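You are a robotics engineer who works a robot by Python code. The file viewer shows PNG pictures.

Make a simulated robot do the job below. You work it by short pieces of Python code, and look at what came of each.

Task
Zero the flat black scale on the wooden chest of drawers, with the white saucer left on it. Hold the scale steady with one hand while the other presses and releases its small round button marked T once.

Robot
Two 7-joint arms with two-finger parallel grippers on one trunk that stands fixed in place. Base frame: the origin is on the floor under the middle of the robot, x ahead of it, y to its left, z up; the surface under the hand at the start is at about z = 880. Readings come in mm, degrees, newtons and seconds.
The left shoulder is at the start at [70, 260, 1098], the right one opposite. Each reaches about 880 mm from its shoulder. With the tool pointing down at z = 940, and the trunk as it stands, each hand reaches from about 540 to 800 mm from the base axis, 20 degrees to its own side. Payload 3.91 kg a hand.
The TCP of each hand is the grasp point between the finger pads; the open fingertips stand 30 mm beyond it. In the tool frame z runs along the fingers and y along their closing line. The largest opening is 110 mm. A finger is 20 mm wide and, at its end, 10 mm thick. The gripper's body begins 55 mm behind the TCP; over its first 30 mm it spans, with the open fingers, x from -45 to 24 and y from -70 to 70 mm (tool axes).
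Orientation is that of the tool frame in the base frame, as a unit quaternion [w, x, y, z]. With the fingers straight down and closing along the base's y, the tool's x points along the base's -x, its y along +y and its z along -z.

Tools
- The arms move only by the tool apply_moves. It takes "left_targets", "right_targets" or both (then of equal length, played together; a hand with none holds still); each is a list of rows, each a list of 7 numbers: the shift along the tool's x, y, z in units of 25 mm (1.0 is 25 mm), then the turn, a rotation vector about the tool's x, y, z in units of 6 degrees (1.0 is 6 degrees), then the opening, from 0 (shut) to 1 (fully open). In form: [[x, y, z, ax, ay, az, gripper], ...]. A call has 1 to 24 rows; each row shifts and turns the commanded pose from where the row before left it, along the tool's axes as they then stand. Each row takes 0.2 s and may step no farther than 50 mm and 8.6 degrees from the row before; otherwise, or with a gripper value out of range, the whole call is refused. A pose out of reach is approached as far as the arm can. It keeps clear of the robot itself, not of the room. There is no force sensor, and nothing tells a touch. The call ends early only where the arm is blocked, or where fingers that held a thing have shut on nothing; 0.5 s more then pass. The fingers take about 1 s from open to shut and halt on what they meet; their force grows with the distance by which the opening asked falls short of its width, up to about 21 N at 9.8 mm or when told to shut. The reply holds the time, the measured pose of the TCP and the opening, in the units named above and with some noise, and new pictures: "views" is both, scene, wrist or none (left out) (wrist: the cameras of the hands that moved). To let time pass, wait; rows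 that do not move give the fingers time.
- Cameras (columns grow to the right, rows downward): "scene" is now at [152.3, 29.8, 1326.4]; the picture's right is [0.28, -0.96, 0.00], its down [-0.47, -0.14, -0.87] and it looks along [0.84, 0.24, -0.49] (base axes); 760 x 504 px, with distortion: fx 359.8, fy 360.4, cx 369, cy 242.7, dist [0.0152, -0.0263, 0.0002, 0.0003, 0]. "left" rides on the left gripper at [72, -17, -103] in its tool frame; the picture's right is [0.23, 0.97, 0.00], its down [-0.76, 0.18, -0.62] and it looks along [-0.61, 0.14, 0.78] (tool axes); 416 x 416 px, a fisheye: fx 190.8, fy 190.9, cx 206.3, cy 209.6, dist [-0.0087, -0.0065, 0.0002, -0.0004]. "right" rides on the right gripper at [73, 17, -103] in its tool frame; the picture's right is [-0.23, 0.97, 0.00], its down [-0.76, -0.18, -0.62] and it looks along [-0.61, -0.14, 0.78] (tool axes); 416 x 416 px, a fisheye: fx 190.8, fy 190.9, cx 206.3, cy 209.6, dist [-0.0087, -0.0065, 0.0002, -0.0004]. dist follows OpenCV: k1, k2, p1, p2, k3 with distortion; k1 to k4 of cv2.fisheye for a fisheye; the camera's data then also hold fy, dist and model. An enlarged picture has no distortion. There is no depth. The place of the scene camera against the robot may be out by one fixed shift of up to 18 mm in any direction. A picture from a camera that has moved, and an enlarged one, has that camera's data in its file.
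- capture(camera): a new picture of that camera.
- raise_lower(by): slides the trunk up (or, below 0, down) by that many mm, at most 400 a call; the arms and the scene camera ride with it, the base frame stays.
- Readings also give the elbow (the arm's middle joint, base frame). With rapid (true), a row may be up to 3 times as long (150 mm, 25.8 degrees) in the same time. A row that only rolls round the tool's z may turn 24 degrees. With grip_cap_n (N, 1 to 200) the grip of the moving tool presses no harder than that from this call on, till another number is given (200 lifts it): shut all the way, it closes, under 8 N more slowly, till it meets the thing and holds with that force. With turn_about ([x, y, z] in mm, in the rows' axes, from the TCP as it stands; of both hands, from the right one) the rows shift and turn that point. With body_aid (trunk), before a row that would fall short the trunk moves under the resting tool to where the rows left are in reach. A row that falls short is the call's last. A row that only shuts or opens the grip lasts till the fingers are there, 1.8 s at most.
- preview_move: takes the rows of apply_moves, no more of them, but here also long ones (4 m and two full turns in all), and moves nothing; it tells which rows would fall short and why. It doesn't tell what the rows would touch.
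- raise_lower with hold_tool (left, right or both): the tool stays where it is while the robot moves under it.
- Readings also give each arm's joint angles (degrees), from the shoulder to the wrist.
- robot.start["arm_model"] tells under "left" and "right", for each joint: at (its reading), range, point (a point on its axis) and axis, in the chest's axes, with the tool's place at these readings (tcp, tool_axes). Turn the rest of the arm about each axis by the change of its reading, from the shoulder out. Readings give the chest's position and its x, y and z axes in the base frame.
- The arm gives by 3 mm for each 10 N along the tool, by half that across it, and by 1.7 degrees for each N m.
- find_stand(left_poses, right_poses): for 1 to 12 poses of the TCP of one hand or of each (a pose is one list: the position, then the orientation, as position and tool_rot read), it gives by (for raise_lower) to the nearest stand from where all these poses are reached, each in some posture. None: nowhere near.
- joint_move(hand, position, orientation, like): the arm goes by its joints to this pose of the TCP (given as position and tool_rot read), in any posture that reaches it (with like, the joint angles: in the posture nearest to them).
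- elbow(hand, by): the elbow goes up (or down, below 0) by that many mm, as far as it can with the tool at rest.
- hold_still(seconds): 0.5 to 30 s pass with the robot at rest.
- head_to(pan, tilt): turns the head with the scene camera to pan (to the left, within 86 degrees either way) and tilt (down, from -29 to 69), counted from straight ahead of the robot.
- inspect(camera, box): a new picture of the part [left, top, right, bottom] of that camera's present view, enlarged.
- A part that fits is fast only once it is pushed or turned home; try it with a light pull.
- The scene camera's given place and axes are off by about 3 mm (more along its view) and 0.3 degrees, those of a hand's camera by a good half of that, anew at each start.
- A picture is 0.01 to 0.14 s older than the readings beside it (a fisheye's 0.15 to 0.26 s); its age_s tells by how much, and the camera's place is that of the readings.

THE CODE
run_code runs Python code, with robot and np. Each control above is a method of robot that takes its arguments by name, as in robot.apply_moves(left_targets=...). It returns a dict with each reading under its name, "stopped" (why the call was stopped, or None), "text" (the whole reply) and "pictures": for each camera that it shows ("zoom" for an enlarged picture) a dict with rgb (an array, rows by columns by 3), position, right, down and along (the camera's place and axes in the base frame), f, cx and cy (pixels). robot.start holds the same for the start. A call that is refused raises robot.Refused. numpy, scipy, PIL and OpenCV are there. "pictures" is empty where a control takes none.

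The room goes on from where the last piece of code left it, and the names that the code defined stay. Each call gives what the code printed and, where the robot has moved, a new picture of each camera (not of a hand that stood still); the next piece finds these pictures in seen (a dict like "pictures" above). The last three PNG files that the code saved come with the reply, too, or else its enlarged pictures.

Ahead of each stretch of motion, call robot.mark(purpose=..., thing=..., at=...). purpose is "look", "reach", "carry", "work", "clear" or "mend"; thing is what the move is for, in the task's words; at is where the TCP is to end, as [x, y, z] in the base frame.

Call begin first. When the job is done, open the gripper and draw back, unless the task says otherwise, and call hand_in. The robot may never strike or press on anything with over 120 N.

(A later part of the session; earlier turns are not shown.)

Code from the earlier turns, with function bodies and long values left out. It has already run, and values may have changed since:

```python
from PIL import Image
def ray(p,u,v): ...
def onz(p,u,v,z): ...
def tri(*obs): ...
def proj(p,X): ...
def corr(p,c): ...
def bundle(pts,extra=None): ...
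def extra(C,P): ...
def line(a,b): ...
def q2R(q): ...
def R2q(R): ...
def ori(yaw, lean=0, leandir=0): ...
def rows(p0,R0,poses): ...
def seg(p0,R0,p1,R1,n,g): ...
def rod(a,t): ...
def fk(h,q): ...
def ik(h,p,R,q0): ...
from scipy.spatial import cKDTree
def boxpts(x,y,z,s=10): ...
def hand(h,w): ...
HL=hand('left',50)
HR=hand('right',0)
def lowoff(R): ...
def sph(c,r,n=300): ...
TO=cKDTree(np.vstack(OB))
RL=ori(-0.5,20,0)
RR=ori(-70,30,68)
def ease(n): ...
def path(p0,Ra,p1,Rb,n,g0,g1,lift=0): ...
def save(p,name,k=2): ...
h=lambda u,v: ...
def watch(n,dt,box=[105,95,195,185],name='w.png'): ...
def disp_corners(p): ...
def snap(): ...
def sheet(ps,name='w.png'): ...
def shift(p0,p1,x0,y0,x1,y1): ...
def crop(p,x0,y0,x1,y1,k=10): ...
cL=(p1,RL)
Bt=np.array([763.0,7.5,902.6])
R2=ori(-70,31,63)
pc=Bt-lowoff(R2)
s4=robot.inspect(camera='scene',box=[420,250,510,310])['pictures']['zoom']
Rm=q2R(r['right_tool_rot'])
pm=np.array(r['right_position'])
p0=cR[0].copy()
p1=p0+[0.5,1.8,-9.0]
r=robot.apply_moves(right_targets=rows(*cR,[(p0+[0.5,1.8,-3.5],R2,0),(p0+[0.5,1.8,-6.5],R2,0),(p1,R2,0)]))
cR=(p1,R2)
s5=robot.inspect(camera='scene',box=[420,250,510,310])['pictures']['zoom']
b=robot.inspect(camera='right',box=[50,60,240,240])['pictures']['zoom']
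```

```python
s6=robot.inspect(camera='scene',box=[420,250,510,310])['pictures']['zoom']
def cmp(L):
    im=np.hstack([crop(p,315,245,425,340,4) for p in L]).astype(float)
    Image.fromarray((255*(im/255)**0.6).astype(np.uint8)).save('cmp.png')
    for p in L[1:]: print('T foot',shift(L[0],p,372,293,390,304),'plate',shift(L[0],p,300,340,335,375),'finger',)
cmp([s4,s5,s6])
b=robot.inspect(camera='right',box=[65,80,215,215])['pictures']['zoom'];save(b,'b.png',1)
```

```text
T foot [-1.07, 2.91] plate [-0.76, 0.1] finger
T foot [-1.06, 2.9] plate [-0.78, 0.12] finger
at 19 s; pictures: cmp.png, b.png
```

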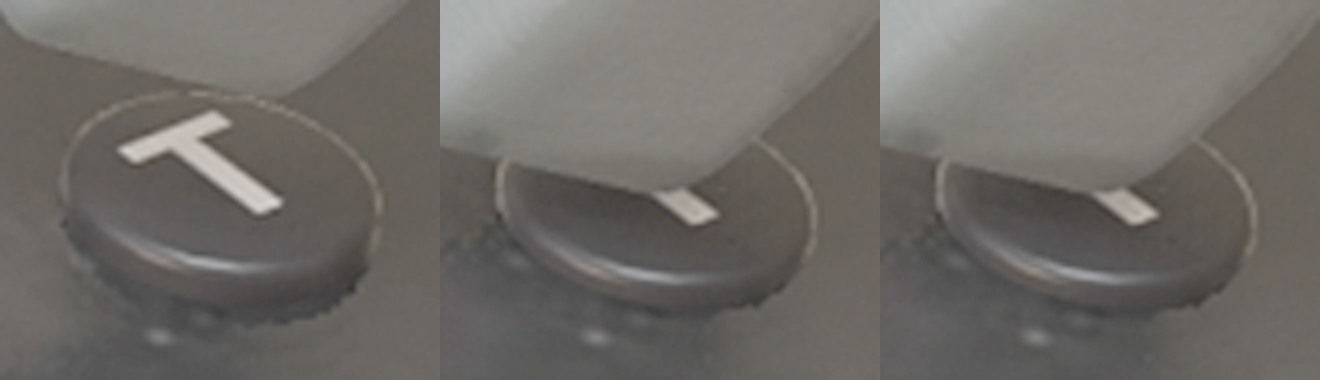

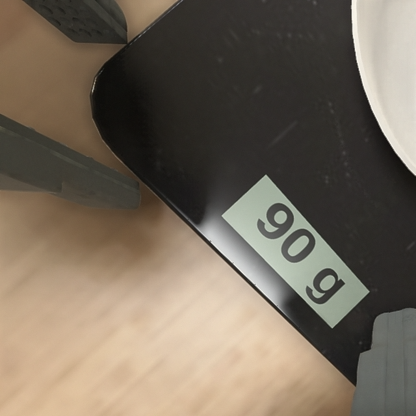

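```python
p1=cR[0]+[0,0,-2.5]
robot.mark(purpose='work',thing='press the small round button marked T',at=[float(v) for v in p1])
r=robot.apply_moves(right_targets=rows(*cR,[(p1,R2,0),(p1,R2,0)]));cR=(p1,R2)
print(r['time_s'],r['right_position'],r['left_position'],r['left_width'],r['stopped'])
s7=robot.inspect(camera='scene',box=[420,250,510,310])['pictures']['zoom']
cmp([s4,s5,s7])
b=robot.inspect(camera='right',box=[65,80,215,215])['pictures']['zoom'];save(b,'b.png',2)
```

```text
20.2 [759.7, 6.2, 930.1] [647.2, 92.0, 919.6] 40.4 None
T foot [-1.07, 2.91] plate [-0.76, 0.1] finger
Traceback (most recent call last):
  File "code33", line 7, in <module>
    cmp([s4,s5,s7])
    ~~~^^^^^^^^^^^^
  File "code32", line 6, in cmp
    for p in L[1:]: print('T foot',shift(L[0],p,372,293,390,304),'plate',shift(L[0],p,300,340,335,375),'finger',)
                                   ~~~~~^^^^^^^^^^^^^^^^^^^^^^^^
  File "code24", line 12, in shift
    _,M=cv2.findTransformECC(A[y0:y1,x0:x1],B,M,cv2.MOTION_TRANSLATION,(3,100,1e-6),None,3)
        ~~~~~~~~~~~~~~~~~~~~^^^^^^^^^^^^^^^^^^^^^^^^^^^^^^^^^^^^^^^^^^^^^^^^^^^^^^^^^^^^^^^
cv2.error: OpenCV(4.12.0) /io/opencv/modules/video/src/ecc.cpp:589: error: (-7:Iterations do not converge) The algorithm stopped before its convergence. The correlation is going to be minimized. Images may be uncorrelated or non-overlapped in function 'findTransformECC'
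at 20 s; pictures: scene, cmp.png
```

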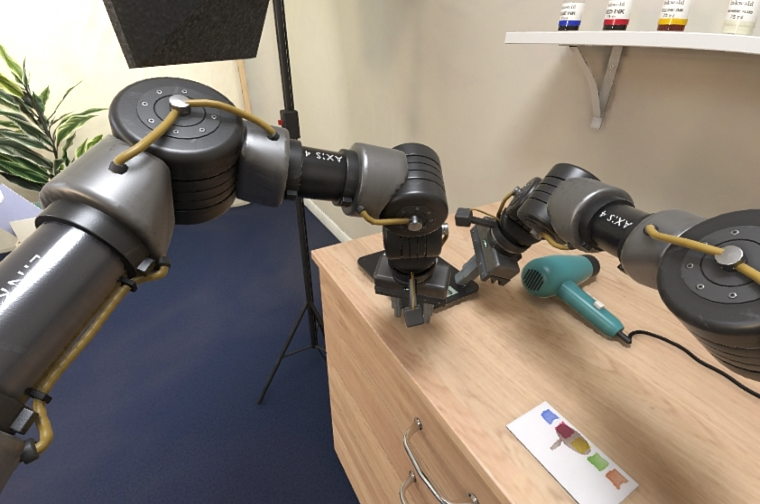

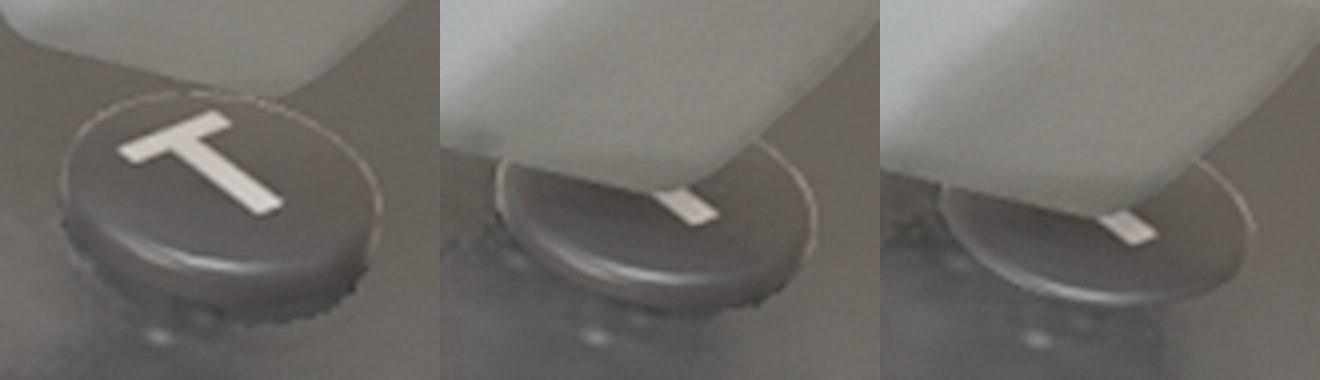

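```python
b=robot.inspect(camera='right',box=[65,80,215,215])['pictures']['zoom'];save(b,'b.png',2)
save(s7,'s.png',2)
```

```text
at 20 s; pictures: b.png, s.png
```

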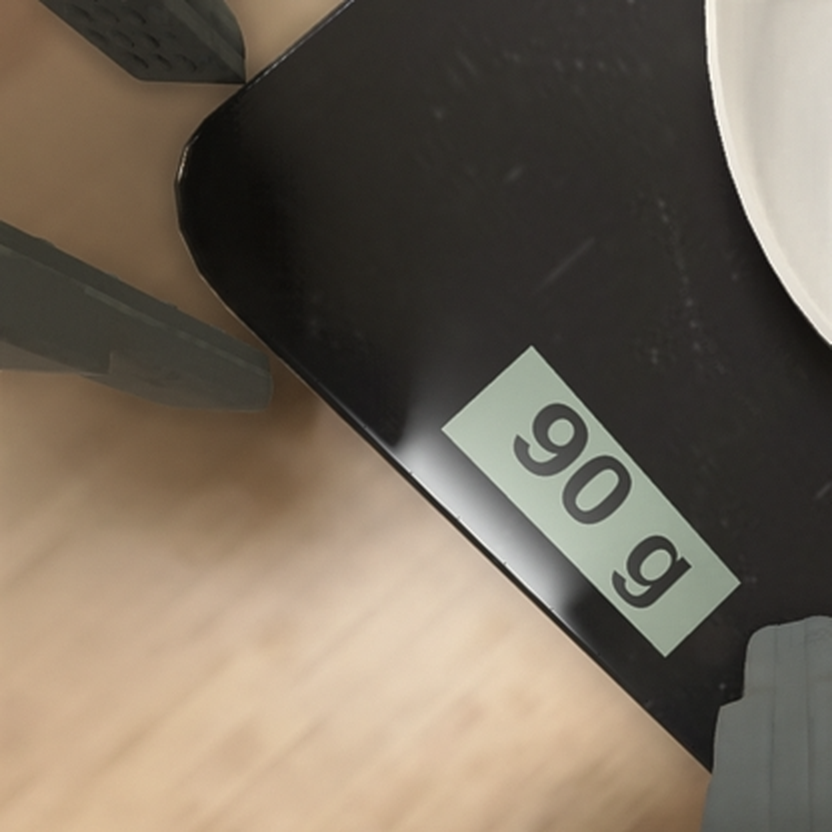

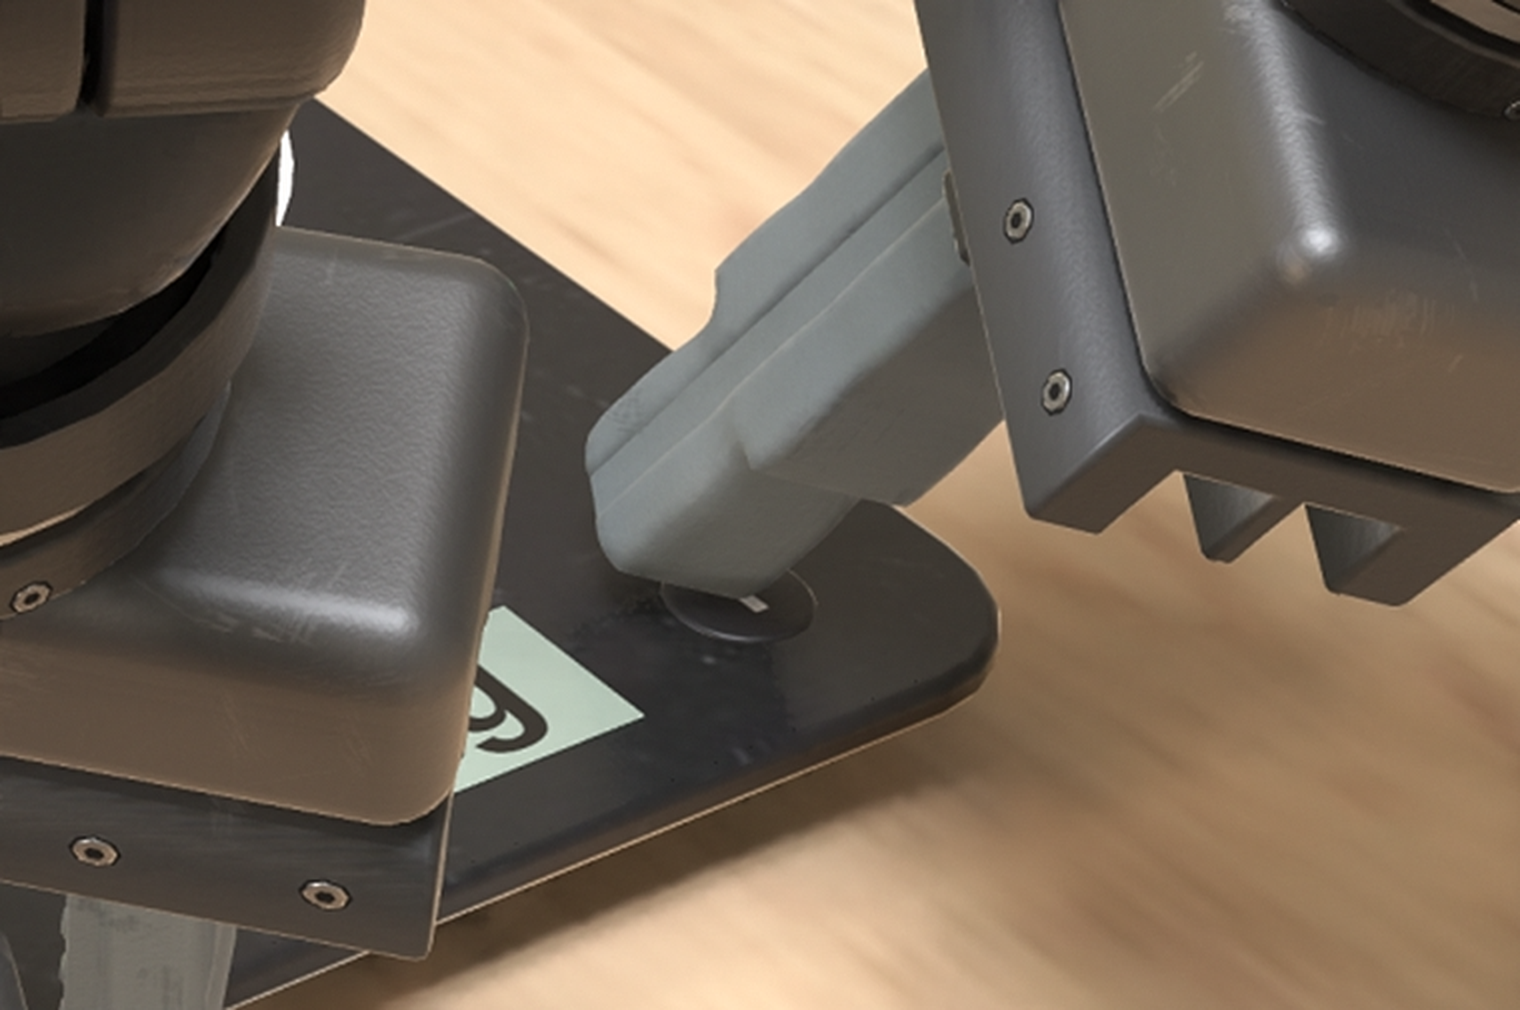

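```python
p1=cR[0]+[0,0,-1.5]
robot.mark(purpose='work',thing='press the small round button marked T',at=[float(v) for v in p1])
r=robot.apply_moves(right_targets=rows(*cR,[(p1,R2,0),(p1,R2,0)]));cR=(p1,R2)
print(r['time_s'],r['right_position'],r['left_position'],r['left_width'],r['stopped'])
s8=robot.inspect(camera='scene',box=[420,250,510,310])['pictures']['zoom']
up=[1.5,3.5,5.5,7.5,10,14];bk=[0.6,1.0,1.2,1.2,1.2,1.2]
PRr=[(p1+[0,0,u],R2,0) for u in up];PLl=[(cL[0]-[k,0,0],RL,0.3) for k in bk]
robot.mark(purpose='work',thing='release the small round button marked T',at=[float(v) for v in PRr[-1][0]])
r=robot.apply_moves(left_targets=rows(*cL,PLl),right_targets=rows(*cR,PRr));cR=PRr[-1][:2];cL=PLl[-1][:2]
print(r['time_s'],r['right_position'],r['left_position'],r['left_width'],r['stopped'])
b=robot.inspect(camera='right',box=[65,80,215,215])['pictures']['zoom'];save(b,'b.png',2)
s9=robot.inspect(camera='scene',box=[420,250,510,310])['pictures']['zoom']
im=np.hstack([crop(p,315,245,425,340,4) for p in (s7,s8,s9)]).astype(float)
Image.fromarray((255*(im/255)**0.6).astype(np.uint8)).save('cmp.png')
```

```text
21.6 [759.6, 6.3, 930.0] [645.8, 91.9, 918.8] 36.2 None
23.4 [760.6, 6.2, 939.5] [645.9, 91.7, 918.6] 36.0 None
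at 23 s; pictures: scene, right, left, b.png, cmp.png
```

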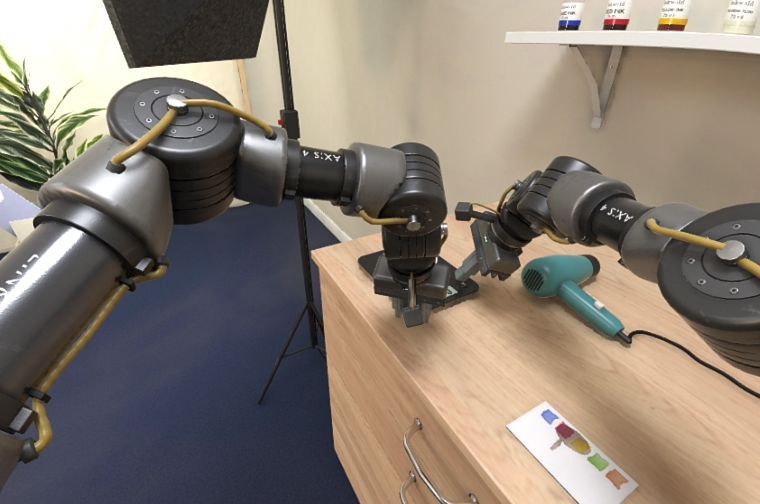

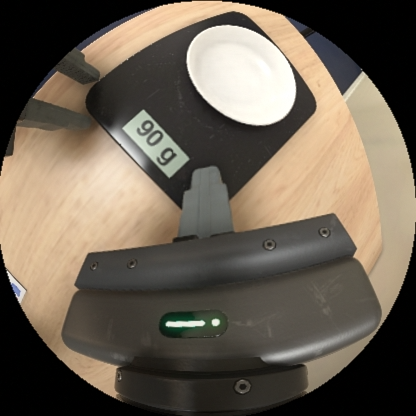

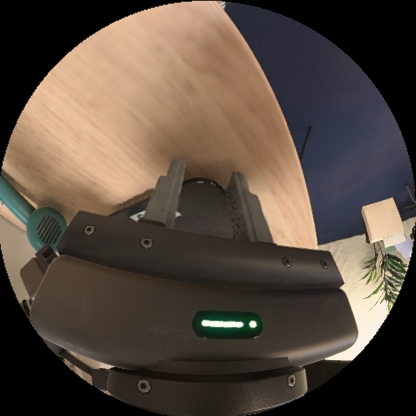

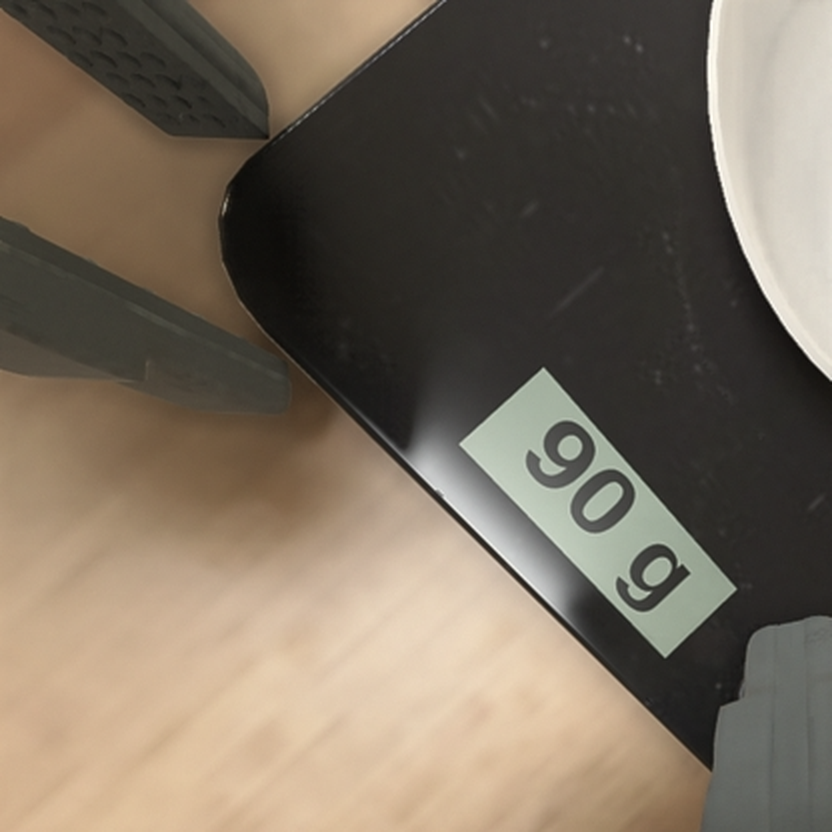

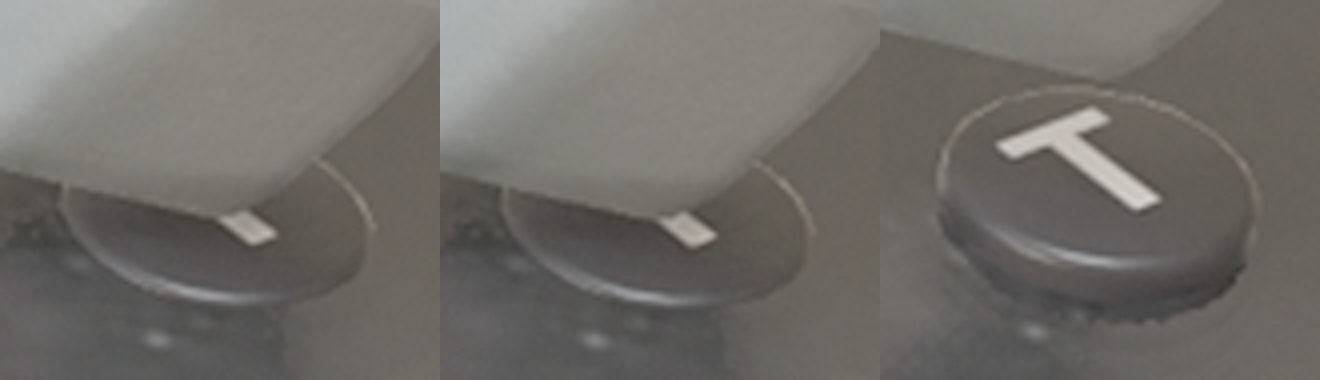

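```python
r=robot.hold_still(seconds=1.0);print(r['time_s'],r['left_width'])
b=robot.inspect(camera='right',box=[65,80,215,215])['pictures']['zoom'];save(b,'b.png',1)
```

```text
24.4 36.0
at 24 s; pictures: scene, b.png
```

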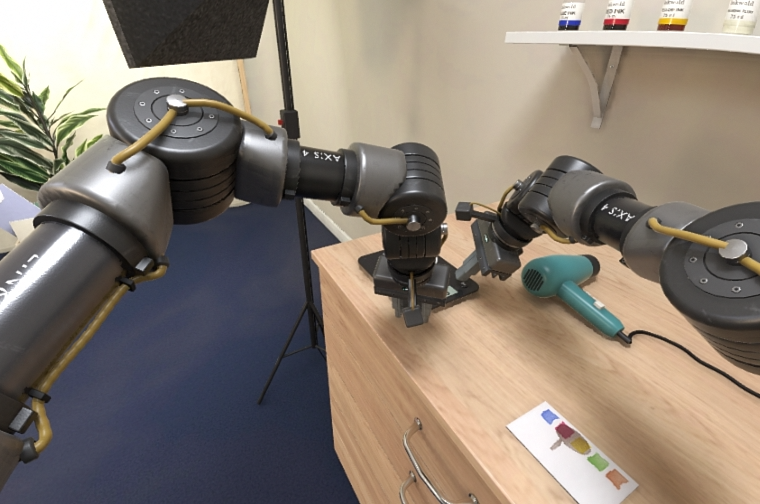

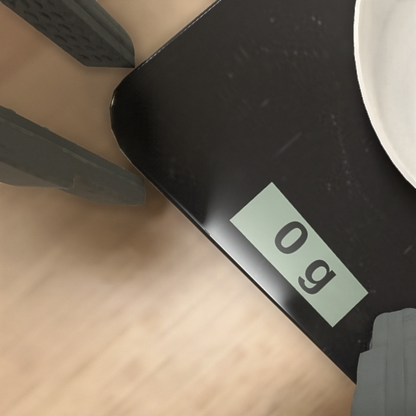

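```python
eL=np.array([595,150,1060.]);eR=np.array([700,-55,1075.])
n=10
PLl=[(cL[0],RL,0.62)]+path(*cL,eL,RL,n,0.75,1.0,lift=12)
PRr=path(*cR,eR,R2,n+1,0,1,lift=10)
PRr=[(p,R,float(np.clip((g-0.25)/0.6,0,1))) for p,R,g in PRr]
print([round(cKDTree(a[1].apply(hand('left',110*a[2]))+a[0]).query(b[1].apply(hand('right',110*b[2]))+b[0])[0].min()) for a,b in zip(PLl,PRr)])
t=robot.preview_move(left_targets=rows(*cL,PLl),right_targets=rows(*cR,PRr))['text'];print(t)
if 'every row' in t:
    robot.mark(purpose='clear',thing='the flat black scale',at=[float(v) for v in eL])
    r=robot.apply_moves(left_targets=rows(*cL,PLl),right_targets=rows(*cR,PRr),grip_cap_n=200)
    print(r['time_s'],r['right_position'],r['left_position'],r['left_width'],r['right_width'],r['stopped'])
    f=robot.inspect(camera='scene',box=[345,225,495,335])['pictures']['zoom'];save(f,'f.png',1)
```

```text
[39, 41, 40, 38, 42, 50, 63, 76, 87, 95, 98]
every row is in reach
26.8 [699.9, -53.5, 1073.7] [595.8, 149.4, 1059.5] 110.0 109.9 None
at 27 s; pictures: scene, right, left, f.png
```

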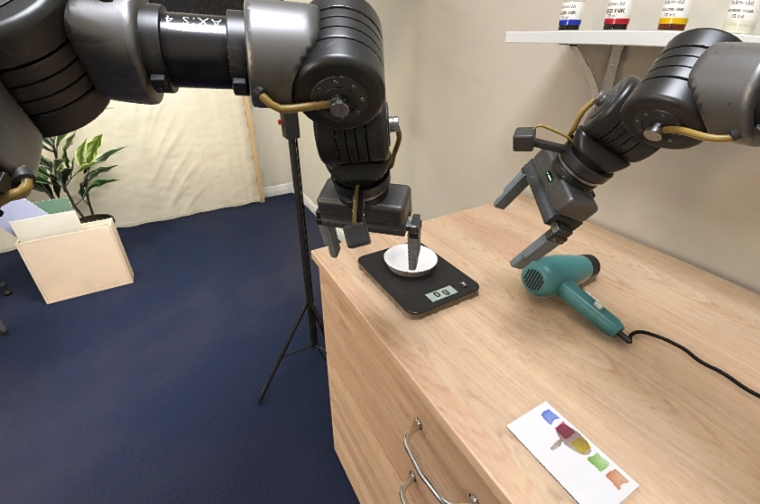

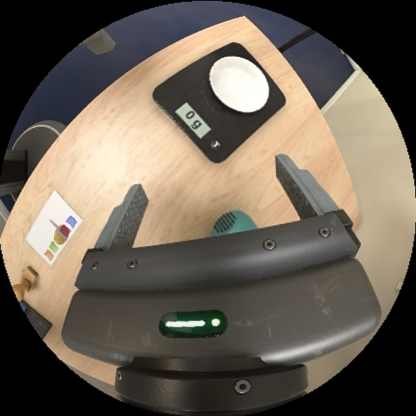

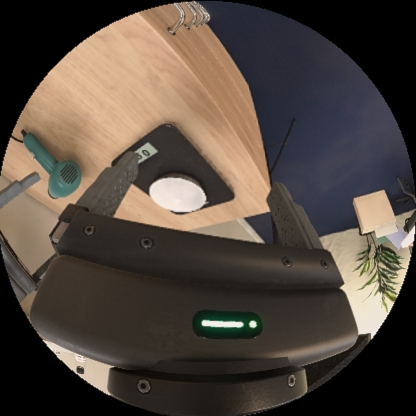

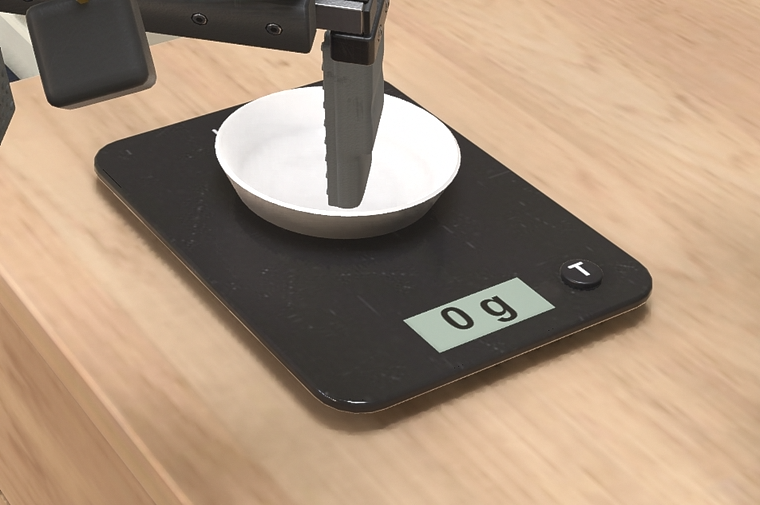

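Request:
hand_in()

```text
Handed in.
```

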